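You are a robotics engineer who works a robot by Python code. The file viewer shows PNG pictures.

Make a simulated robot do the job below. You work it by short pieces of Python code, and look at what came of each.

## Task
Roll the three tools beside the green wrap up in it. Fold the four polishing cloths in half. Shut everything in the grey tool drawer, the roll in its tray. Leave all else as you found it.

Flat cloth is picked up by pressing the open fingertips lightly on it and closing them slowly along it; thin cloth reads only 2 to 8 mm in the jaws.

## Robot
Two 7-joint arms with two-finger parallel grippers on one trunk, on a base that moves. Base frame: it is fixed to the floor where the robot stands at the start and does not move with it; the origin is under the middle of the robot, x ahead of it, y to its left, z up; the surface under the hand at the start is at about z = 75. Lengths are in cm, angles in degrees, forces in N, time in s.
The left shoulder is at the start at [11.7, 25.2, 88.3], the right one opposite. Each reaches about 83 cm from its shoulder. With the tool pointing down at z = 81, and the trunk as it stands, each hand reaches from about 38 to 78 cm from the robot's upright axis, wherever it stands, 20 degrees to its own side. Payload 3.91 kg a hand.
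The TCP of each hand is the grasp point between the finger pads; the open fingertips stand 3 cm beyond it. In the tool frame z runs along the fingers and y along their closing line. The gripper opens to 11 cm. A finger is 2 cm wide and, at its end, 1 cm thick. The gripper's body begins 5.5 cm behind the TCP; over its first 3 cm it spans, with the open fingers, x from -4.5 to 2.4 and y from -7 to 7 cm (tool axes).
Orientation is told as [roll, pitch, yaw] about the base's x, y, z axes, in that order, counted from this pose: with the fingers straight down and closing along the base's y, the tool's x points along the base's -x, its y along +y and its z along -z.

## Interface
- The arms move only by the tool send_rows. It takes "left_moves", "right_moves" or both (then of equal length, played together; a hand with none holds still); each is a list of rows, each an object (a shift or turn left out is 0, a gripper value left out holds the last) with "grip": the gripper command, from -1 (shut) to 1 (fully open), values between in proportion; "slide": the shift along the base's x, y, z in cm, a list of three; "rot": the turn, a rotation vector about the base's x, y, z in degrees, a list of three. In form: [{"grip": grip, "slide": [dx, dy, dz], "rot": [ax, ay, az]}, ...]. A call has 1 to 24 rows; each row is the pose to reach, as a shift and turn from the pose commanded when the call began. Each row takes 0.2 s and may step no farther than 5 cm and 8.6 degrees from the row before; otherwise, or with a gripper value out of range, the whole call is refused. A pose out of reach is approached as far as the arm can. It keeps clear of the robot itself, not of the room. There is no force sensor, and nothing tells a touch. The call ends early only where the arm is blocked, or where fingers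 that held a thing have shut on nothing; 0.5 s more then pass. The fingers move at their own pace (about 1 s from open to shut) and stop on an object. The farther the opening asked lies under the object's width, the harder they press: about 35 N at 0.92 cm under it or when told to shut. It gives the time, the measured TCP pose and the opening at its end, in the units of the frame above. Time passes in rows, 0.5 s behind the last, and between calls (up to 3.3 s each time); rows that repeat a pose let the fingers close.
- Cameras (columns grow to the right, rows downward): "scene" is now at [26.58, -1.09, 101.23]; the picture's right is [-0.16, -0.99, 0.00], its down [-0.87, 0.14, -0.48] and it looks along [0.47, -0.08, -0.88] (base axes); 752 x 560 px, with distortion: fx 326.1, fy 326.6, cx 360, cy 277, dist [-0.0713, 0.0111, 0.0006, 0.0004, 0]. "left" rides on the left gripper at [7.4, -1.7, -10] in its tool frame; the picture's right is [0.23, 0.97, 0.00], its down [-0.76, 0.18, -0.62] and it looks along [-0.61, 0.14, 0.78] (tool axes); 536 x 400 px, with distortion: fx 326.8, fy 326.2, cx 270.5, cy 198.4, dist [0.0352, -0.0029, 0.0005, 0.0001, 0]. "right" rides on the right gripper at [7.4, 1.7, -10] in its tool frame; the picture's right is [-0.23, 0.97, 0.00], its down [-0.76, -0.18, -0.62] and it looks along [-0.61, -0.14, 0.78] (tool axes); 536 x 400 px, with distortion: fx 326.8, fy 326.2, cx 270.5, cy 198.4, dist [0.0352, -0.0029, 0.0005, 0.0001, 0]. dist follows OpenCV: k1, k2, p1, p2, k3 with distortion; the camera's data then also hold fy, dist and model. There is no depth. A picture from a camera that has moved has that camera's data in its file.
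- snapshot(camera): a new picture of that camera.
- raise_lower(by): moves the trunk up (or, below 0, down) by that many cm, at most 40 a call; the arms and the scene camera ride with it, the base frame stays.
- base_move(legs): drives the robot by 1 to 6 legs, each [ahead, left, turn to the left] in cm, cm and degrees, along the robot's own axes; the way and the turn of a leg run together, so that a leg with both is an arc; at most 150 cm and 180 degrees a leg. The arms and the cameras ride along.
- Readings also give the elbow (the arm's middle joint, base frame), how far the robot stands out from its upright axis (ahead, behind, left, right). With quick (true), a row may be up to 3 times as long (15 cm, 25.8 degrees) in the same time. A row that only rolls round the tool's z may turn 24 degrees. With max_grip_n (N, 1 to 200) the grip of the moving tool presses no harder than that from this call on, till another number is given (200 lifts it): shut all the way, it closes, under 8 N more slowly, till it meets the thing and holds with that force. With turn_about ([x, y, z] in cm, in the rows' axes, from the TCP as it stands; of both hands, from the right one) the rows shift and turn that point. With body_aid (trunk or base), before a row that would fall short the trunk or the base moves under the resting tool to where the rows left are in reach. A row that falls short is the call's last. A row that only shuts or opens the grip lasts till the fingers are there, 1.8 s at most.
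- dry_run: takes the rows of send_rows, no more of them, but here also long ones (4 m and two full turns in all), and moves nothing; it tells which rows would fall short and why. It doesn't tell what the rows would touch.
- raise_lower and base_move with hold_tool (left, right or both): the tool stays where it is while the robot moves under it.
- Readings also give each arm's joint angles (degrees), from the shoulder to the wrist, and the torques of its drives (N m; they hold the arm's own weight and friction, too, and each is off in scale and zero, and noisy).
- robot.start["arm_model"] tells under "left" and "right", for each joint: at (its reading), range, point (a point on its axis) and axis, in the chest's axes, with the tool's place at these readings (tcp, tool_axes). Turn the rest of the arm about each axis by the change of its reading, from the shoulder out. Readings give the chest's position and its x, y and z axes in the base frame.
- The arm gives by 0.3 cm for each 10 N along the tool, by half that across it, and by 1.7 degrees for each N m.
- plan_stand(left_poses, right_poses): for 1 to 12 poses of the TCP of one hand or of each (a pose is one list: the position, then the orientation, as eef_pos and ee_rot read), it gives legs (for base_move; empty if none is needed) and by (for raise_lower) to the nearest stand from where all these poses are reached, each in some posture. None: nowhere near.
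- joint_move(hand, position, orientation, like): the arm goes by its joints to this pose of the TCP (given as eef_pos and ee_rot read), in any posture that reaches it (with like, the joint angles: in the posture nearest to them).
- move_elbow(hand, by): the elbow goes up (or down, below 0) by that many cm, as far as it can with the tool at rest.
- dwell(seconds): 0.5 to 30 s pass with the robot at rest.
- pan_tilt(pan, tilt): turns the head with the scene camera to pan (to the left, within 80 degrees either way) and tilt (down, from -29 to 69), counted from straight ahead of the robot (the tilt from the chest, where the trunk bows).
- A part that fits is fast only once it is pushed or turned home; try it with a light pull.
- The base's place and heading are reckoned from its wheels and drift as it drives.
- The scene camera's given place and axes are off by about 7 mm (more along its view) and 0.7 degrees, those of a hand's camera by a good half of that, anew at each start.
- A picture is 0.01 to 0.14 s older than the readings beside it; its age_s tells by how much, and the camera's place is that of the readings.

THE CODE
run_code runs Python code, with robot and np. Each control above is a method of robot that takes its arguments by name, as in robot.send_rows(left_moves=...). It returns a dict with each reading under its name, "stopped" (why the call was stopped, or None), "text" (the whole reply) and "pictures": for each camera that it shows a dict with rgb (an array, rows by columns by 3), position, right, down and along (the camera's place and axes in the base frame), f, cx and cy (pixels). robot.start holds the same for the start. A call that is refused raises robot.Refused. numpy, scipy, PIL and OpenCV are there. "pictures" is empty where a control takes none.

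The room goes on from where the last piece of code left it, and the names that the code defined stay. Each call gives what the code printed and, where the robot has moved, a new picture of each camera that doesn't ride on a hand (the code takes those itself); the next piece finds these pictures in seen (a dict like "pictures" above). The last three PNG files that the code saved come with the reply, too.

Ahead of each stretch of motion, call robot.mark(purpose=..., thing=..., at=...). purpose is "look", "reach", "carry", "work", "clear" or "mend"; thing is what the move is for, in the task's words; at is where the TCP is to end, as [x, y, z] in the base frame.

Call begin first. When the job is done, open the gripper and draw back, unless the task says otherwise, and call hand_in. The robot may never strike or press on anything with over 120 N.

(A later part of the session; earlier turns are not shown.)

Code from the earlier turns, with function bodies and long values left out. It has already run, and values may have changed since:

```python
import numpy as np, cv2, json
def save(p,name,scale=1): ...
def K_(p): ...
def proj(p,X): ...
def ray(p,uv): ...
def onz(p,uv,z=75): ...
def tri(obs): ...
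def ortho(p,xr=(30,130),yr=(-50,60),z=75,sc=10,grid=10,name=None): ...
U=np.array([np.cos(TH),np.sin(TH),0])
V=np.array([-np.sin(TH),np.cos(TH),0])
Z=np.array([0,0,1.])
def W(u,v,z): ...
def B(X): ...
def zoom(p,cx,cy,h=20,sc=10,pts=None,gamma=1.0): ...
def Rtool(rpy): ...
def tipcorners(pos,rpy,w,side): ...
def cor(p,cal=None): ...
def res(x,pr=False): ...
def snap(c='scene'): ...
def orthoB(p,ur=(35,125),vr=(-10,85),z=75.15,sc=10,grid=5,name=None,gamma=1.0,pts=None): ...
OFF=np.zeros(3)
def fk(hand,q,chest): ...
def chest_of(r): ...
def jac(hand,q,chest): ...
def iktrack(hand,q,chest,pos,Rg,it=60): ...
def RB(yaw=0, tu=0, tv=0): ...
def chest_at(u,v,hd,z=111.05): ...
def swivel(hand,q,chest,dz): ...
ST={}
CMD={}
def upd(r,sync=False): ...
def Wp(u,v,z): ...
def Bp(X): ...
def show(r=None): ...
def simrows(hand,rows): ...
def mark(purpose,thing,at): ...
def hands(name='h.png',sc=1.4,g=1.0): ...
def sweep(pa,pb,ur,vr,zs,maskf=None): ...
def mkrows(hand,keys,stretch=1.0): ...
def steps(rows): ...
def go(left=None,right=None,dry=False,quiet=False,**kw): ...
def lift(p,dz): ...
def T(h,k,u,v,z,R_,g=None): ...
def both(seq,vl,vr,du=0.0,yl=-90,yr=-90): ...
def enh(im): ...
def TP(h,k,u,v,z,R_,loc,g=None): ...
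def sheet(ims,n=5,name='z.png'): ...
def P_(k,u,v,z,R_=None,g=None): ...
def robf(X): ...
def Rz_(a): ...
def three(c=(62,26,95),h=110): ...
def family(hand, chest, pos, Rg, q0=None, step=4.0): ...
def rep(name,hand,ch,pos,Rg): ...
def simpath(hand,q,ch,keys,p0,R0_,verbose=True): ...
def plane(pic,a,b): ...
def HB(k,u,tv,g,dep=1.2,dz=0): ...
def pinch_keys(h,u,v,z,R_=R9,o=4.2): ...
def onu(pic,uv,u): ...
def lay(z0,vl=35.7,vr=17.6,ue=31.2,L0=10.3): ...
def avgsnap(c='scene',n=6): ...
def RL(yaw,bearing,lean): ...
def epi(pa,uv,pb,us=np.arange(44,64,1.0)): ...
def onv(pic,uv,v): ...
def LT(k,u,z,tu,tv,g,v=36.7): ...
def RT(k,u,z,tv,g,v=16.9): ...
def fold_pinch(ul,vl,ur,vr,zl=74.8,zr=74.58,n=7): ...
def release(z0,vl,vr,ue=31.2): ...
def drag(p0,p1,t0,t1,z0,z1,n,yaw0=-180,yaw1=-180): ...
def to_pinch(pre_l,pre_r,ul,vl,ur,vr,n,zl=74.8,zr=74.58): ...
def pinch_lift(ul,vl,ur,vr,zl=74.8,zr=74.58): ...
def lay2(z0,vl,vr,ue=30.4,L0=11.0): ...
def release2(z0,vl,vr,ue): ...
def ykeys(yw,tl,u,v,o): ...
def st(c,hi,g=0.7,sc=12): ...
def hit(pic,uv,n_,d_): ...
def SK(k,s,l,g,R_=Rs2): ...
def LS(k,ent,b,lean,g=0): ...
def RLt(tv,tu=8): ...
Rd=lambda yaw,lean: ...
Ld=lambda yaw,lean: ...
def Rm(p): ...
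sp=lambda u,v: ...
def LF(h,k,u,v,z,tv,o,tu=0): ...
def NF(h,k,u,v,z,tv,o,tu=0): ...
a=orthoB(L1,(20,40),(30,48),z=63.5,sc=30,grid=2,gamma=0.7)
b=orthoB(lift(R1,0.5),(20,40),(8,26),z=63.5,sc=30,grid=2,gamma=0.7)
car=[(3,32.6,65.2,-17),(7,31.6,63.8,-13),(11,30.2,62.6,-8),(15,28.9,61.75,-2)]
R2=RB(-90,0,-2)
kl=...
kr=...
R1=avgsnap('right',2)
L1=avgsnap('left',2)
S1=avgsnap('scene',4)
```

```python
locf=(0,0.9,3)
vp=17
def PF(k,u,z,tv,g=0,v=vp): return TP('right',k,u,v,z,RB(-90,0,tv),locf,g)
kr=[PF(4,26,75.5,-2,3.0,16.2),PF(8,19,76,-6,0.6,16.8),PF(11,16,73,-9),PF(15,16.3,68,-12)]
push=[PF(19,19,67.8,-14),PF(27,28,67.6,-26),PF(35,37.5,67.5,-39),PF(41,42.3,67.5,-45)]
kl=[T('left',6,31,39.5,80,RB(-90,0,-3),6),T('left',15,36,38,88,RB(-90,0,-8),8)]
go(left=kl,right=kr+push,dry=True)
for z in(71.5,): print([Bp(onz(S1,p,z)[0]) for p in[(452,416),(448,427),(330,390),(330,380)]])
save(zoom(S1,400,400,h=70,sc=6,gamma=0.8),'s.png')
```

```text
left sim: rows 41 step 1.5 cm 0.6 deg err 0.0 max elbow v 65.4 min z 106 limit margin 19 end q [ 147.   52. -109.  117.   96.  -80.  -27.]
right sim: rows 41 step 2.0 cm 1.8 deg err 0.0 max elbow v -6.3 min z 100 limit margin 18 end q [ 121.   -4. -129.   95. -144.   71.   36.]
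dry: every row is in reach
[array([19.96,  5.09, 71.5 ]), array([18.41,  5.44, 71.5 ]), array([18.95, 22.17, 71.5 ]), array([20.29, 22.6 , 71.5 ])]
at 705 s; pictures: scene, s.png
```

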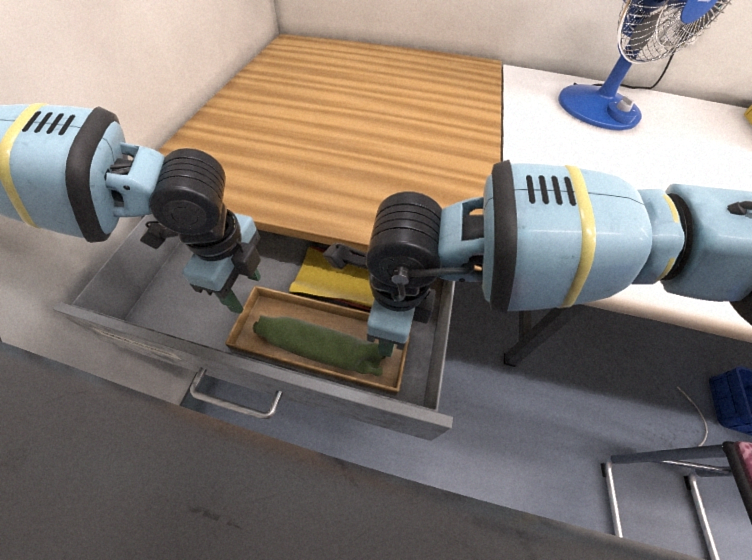

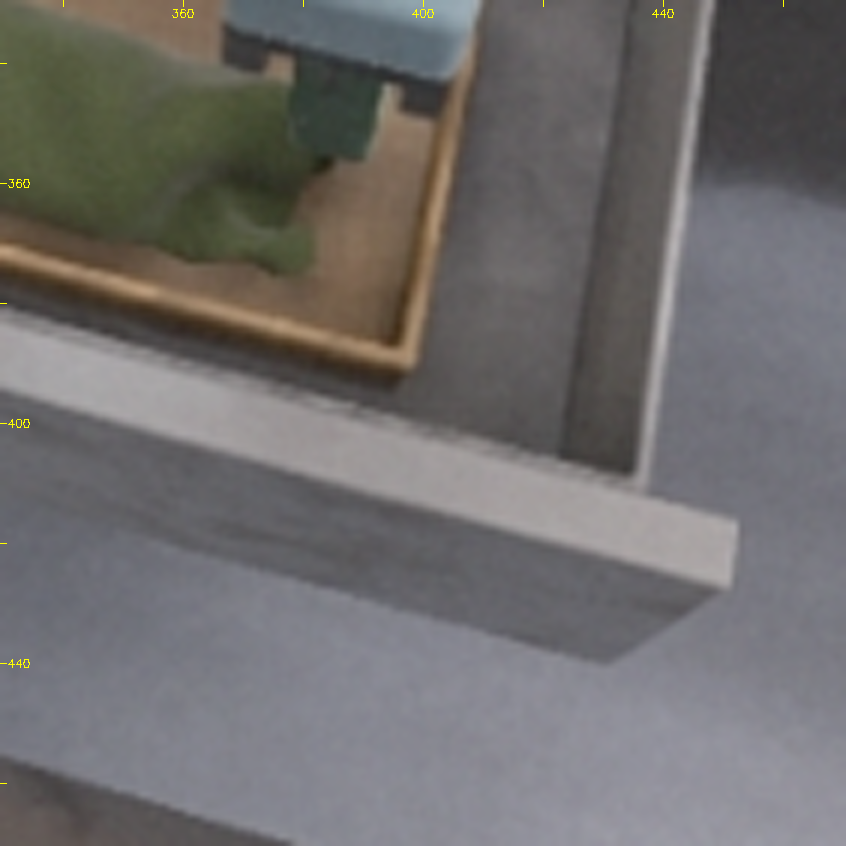

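```python
mark('reach','grey tool drawer',kr[-1][1])
go(left=kl,right=kr,quiet=True,max_grip_n=20)
S1=avgsnap('scene',3); save(enh(zoom(S1,*proj(S1,Wp(34,28,62))[0],h=110,sc=4,gamma=0.8)),'s.png')
show()
```

```text
l tcp [35.58 38.03 91.27] d [-0.    0.03  0.03] rot err 0.2 w 8.01 elb [ 15.8  63.6 112.9] q [ 148   52 -110  117   96  -79  -27] tq [14.43 -2.77  8.93  0.2   0.   -0.03  0.09]
r tcp [14.77 16.98 70.26] d [-0.03 -0.02 -0.02] rot err 0.2 w 0.0 elb [27.7 -6.5 99.9] q [ 117   -4 -117  122 -120   79   44] tq [11.87 -1.58  9.9   3.34  0.12  0.2   0.24]
t 708.4 stopped None chest [-0.84, 15.31, 105.7]
at 708 s; pictures: scene, s.png
```

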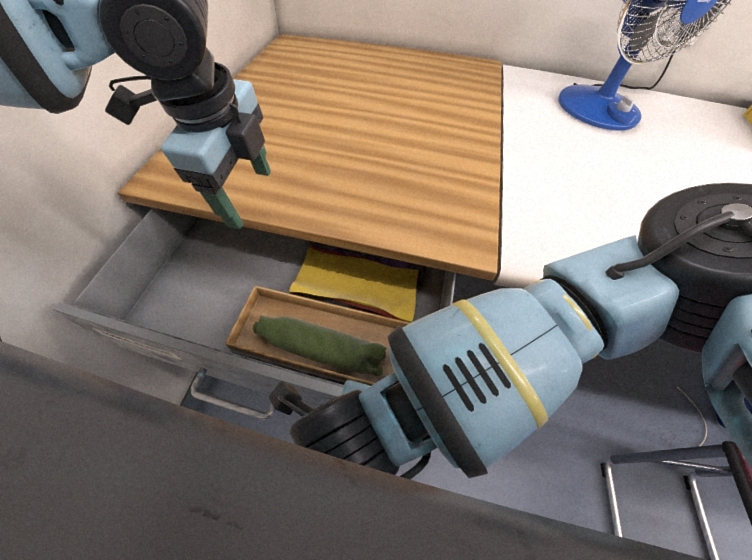

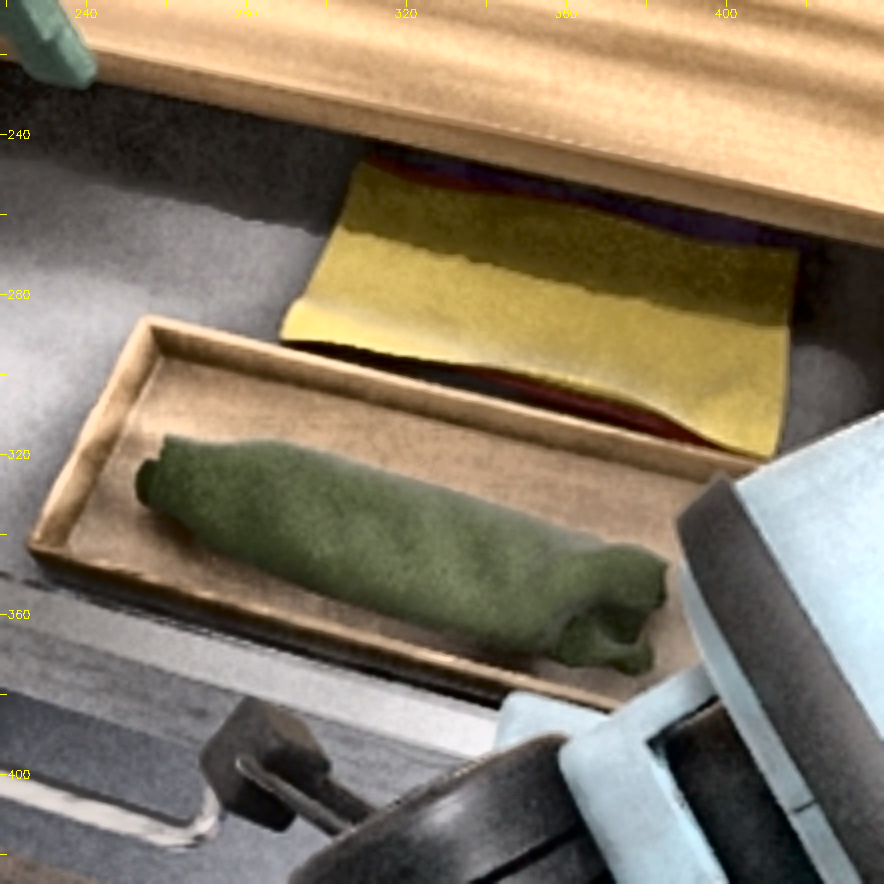

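```python
push=[PF(4,18.6,67.8,-14),PF(12,27.5,67.6,-26),PF(19,37,67.5,-39),PF(24,41.6,67.5,-44),PF(27,42.6,67.5,-45)]
mark('work','grey tool drawer',PF(0,43.6,67.5,-45)[1])
go(right=push)
R1=avgsnap('right',2); S1=avgsnap('scene',4)
save(zoom(R1,268,150,h=150,sc=2.8,gamma=0.7),'r.png'); save(enh(zoom(S1,*proj(S1,Wp(43,40,70))[0],h=130,sc=3.4,gamma=0.7)),'s.png')
```

```text
l tcp [35.56 38.   91.25] d [-0.03  0.    0.01] rot err 0.2 w 8.01 elb [ 15.8  63.6 113. ] q [ 147   52 -110  117   96  -79  -27] tq [15.04 -2.54  8.82  0.11 -0.08 -0.06  0.13]
r tcp [39.59 17.07 68.47] d [-0.26  0.07 -0.04] rot err 0.5 w 0.0 elb [ 27.9  -6.9 101.4] q [ 121   -4 -129   94 -143   70   35] tq [16.84  0.04  9.53 -1.79 -0.96  1.43  0.23]
t 714.5 stopped None chest [-0.87, 15.32, 105.76]
at 715 s; pictures: scene, r.png, s.png
```

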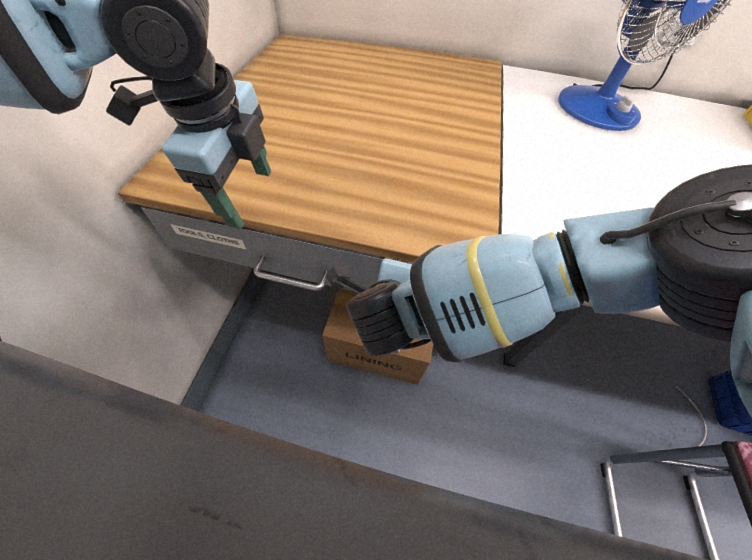

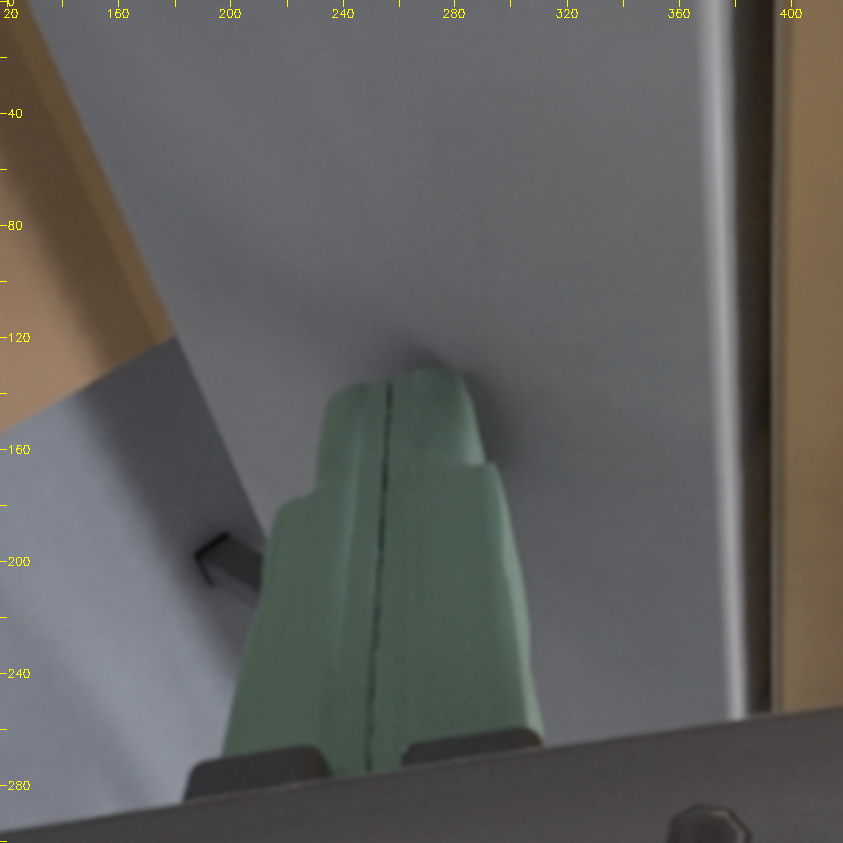

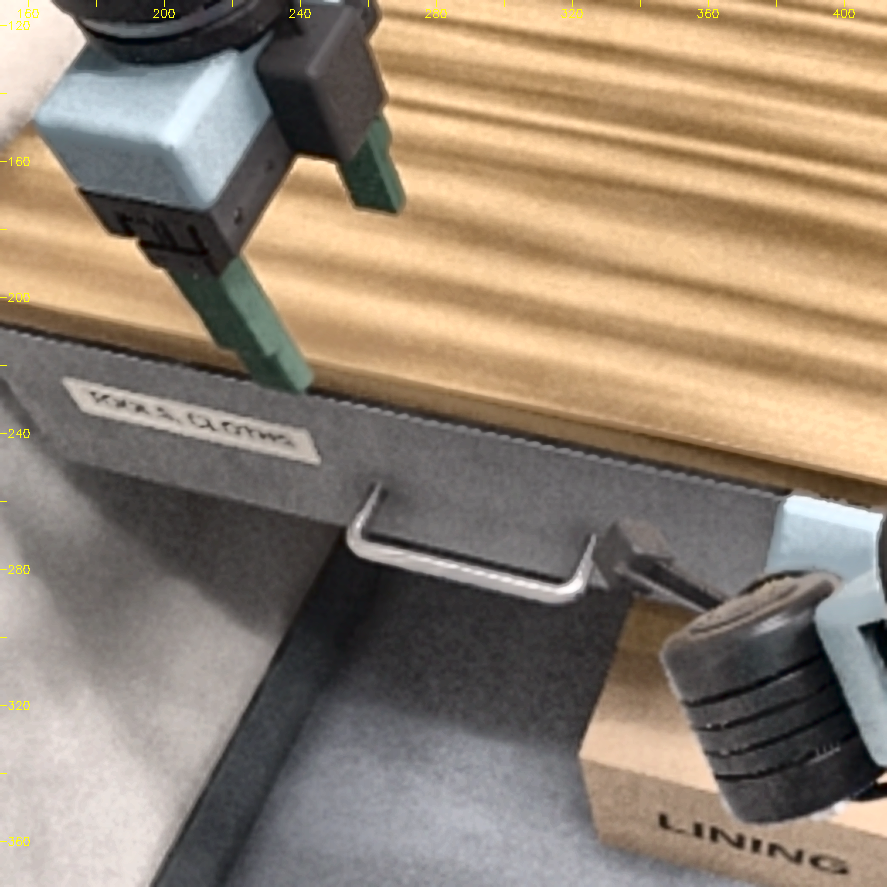

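```python
go(right=[PF(4,43.55,67.5,-45)])
lag=-B(np.array(ST['right_eef_pos'])-CMD['right'][0])[0]
if lag<0.5:
    go(right=[PF(3,43.95,67.5,-45)])
R1=avgsnap('right',2); S1=avgsnap('scene',4)
save(zoom(R1,268,150,h=150,sc=2.8,gamma=0.7),'r.png'); save(enh(zoom(S1,*proj(S1,Wp(43,40,70))[0],h=130,sc=3.4,gamma=0.7)),'s.png')
```

```text
l tcp [35.51 37.99 91.31] d [-0.08 -0.01  0.07] rot err 0.2 w 8.01 elb [ 15.8  63.6 113. ] q [ 147   52 -110  117   96  -79  -27] tq [14.87 -1.87  8.26  0.2  -0.08  0.02  0.11]
r tcp [40.1  17.07 68.5 ] d [-0.7   0.07 -0.01] rot err 0.7 w 0.0 elb [ 28.   -7.  101.4] q [ 121   -4 -129   93 -143   69   34] tq [18.72  1.26  9.35 -4.84 -1.72  1.32  0.21]
t 715.4 stopped None chest [-0.94, 15.33, 105.79]
at 715 s; pictures: scene, r.png, s.png
```

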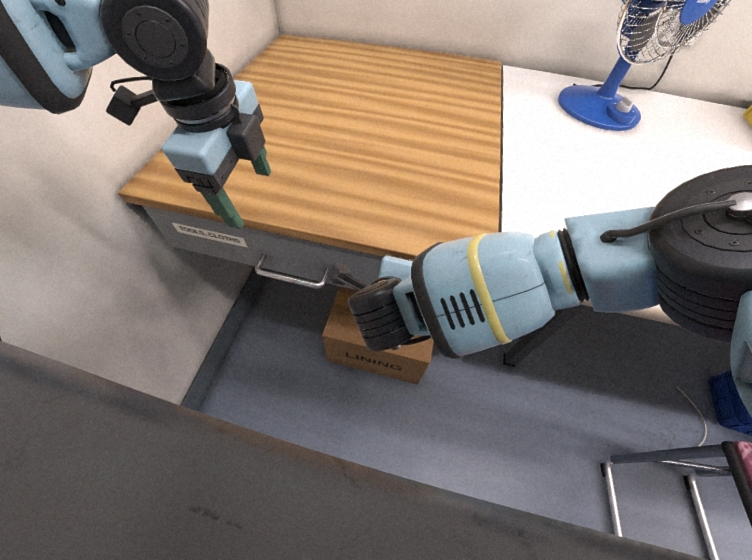

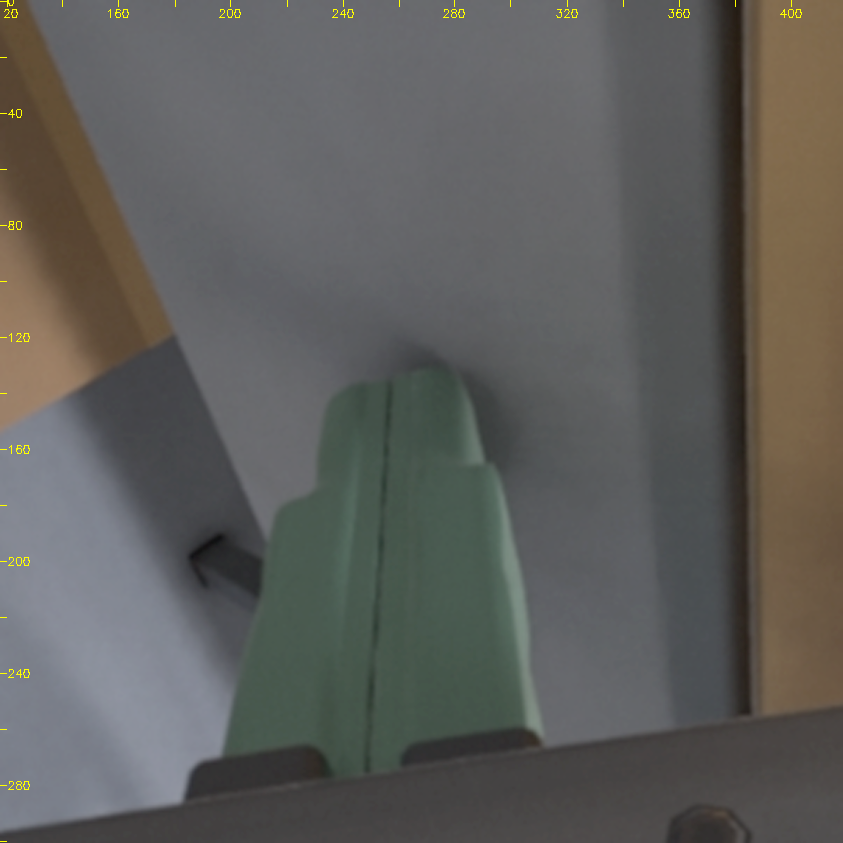

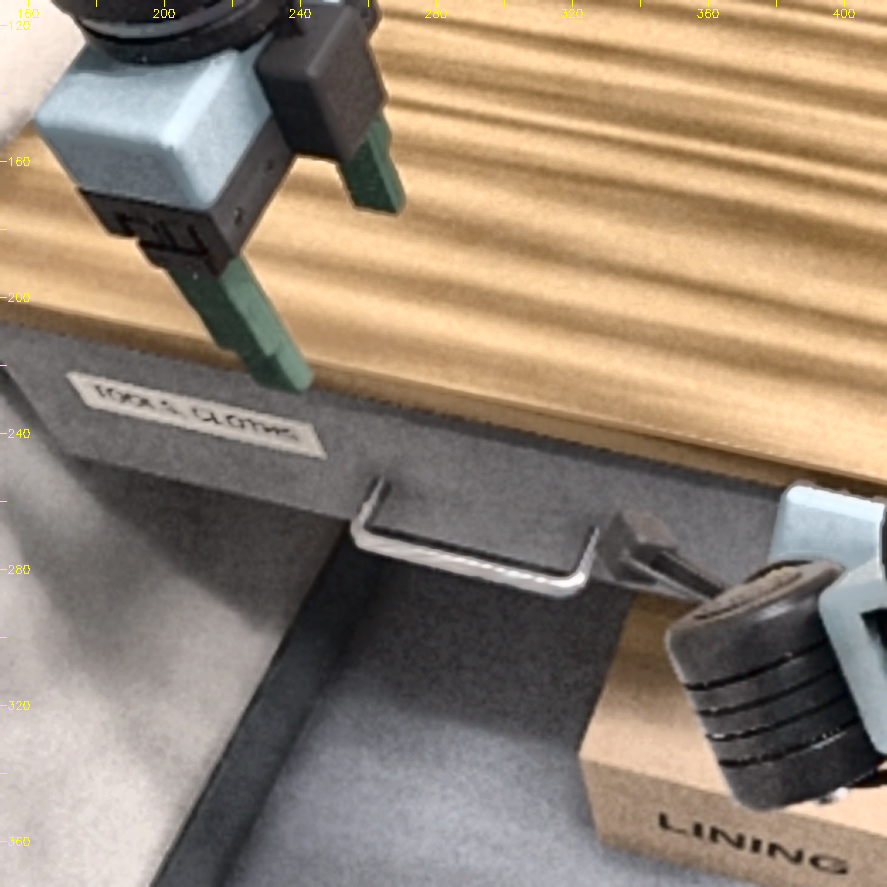

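```python
p0=dict(robot.start['pictures']['scene']); p0['cam']='scene'
try: P0=cor(p0)
except Exception as e: print(e)
def front(p,u,vr=(0,76),zr=(55,79),sc=14):
    zs=zr[1]-(np.arange(int((zr[1]-zr[0])*sc))+0.5)/sc; vs=vr[1]-(np.arange(int((vr[1]-vr[0])*sc))+0.5)/sc
    VV,ZZ=np.meshgrid(vs,zs); X=u*U+VV.reshape(-1,1)*V+ZZ.reshape(-1,1)*Z+OFF
    uv=proj(p,X).reshape(ZZ.shape+(2,)).astype(np.float32)
    im=cv2.remap(p['rgb'],uv[...,0],uv[...,1],cv2.INTER_CUBIC).copy(); im=(255*(im/255.)**0.7).astype(np.uint8)
    for z in range(56,79,2):
        k=int((zr[1]-z)*sc); cv2.line(im,(0,k),(14,k),(0,255,255),1); cv2.putText(im,str(z),(16,k+4),0,0.4,(255,255,0),1)
    return im
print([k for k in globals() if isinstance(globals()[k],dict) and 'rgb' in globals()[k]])
sheet([front(P0,43.45),front(S1,43.25)],1,'f.png'); save(P0['rgb'],'p0.png'); print(Bp(P0['position']),Bp(S1['position']))
```

```text
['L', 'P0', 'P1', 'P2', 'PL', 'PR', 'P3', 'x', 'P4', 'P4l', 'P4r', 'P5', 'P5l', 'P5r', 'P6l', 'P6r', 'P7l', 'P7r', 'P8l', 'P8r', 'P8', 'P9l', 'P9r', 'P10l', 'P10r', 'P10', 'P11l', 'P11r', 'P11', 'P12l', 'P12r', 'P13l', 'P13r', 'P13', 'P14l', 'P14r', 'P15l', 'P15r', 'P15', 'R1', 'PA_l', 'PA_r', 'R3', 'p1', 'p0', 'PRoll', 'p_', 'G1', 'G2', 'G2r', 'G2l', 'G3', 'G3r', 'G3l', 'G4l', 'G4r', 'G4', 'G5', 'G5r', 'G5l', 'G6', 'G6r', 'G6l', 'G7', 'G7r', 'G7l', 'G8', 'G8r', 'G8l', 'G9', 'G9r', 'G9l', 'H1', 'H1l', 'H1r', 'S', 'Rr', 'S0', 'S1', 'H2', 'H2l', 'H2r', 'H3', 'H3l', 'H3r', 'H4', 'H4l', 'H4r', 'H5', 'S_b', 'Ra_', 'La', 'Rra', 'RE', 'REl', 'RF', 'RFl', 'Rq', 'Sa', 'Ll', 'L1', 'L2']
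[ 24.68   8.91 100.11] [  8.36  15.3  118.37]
at 715 s; pictures: f.png, p0.png
```

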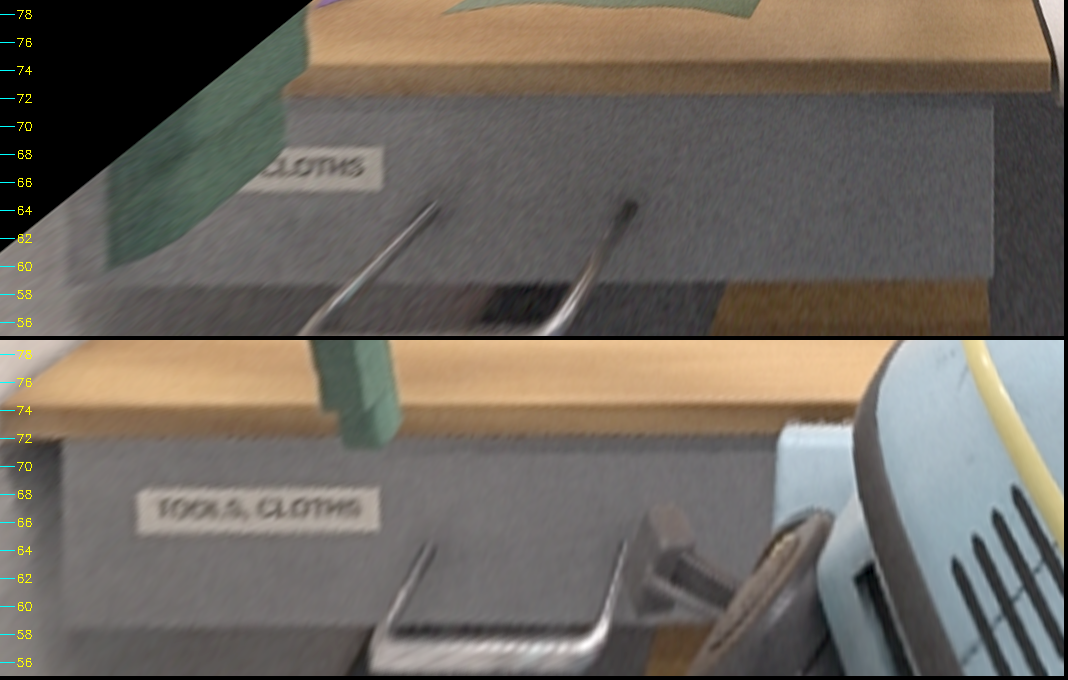

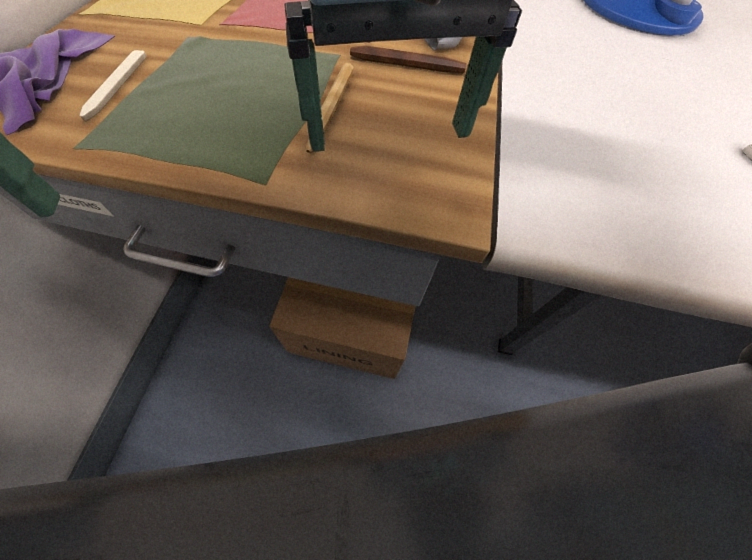

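```python
kr=[PF(3,41.5,67.8,-44,0),T('right',8,35.5,16.5,72,RB(-90,0,-34),4),T('right',16,32,13,85,RB(-90,0,-12),11)]
kl=[T('left',16,35.6,38,88,RB(-90,0,-8),11)]
for h,k in(('left',kl),('right',kr)): e,ev=simrows(h,mkrows(h,k)); assert e<0.5 and ev<66.5
mark('clear','grey tool drawer',kr[-1][1])
go(left=kl,right=kr,max_grip_n=200)
S1=avgsnap('scene',4); sheet([front(P0,43.45),front(S1,43.25)],1,'f.png')
```

```text
left sim: rows 16 step 0.0 cm 0.0 deg err 0.0 max elbow v 63.7 min z 113 limit margin 23 end q [ 147.   52. -110.  118.   96.  -80.  -27.]
right sim: rows 16 step 2.1 cm 3.2 deg err 0.0 max elbow v -7.1 min z 101 limit margin 18 end q [ 141.   14. -105.  112.  -90.   75.    7.]
l tcp [35.2  37.98 91.27] d [ 0.01 -0.02  0.03] rot err 0.3 w 11.0 elb [ 15.6  63.8 112.9] q [ 147   53 -109  118   96  -80  -27] tq [14.75 -2.44  8.47  0.18 -0.09 -0.07  0.1 ]
r tcp [31.29 12.98 87.49] d [-0.09 -0.02  0.03] rot err 0.2 w 10.95 elb [ 26.6 -17.  113.7] q [ 140   15 -105  113  -90   76    8] tq [14.52 -0.18 11.47 -0.34  0.07  0.13  0.24]
t 719.1 stopped None chest [-0.86, 15.29, 105.74]
at 719 s; pictures: scene, f.png
```

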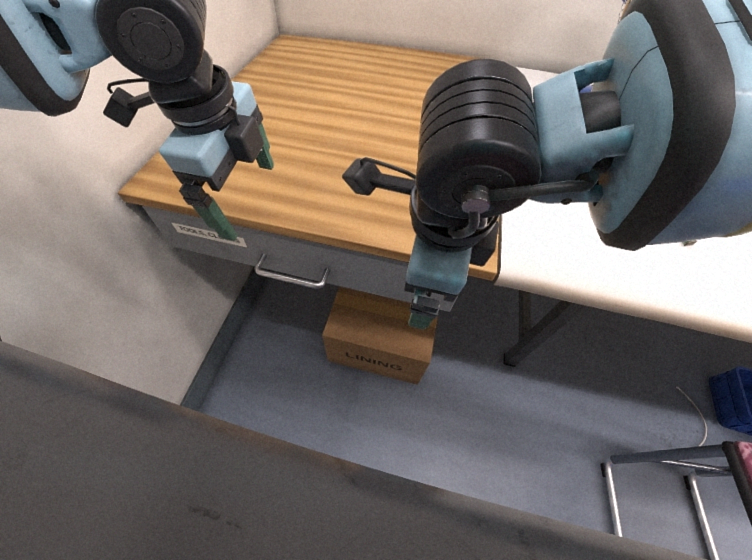

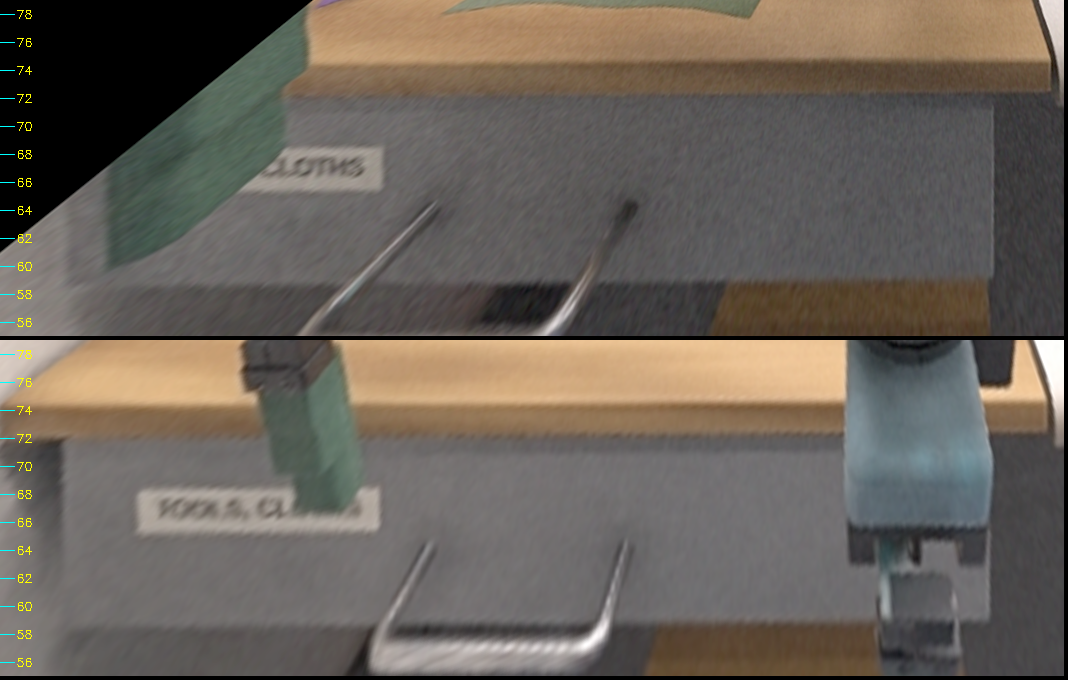

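Request:
hand_in()

```text
Handed in.
```

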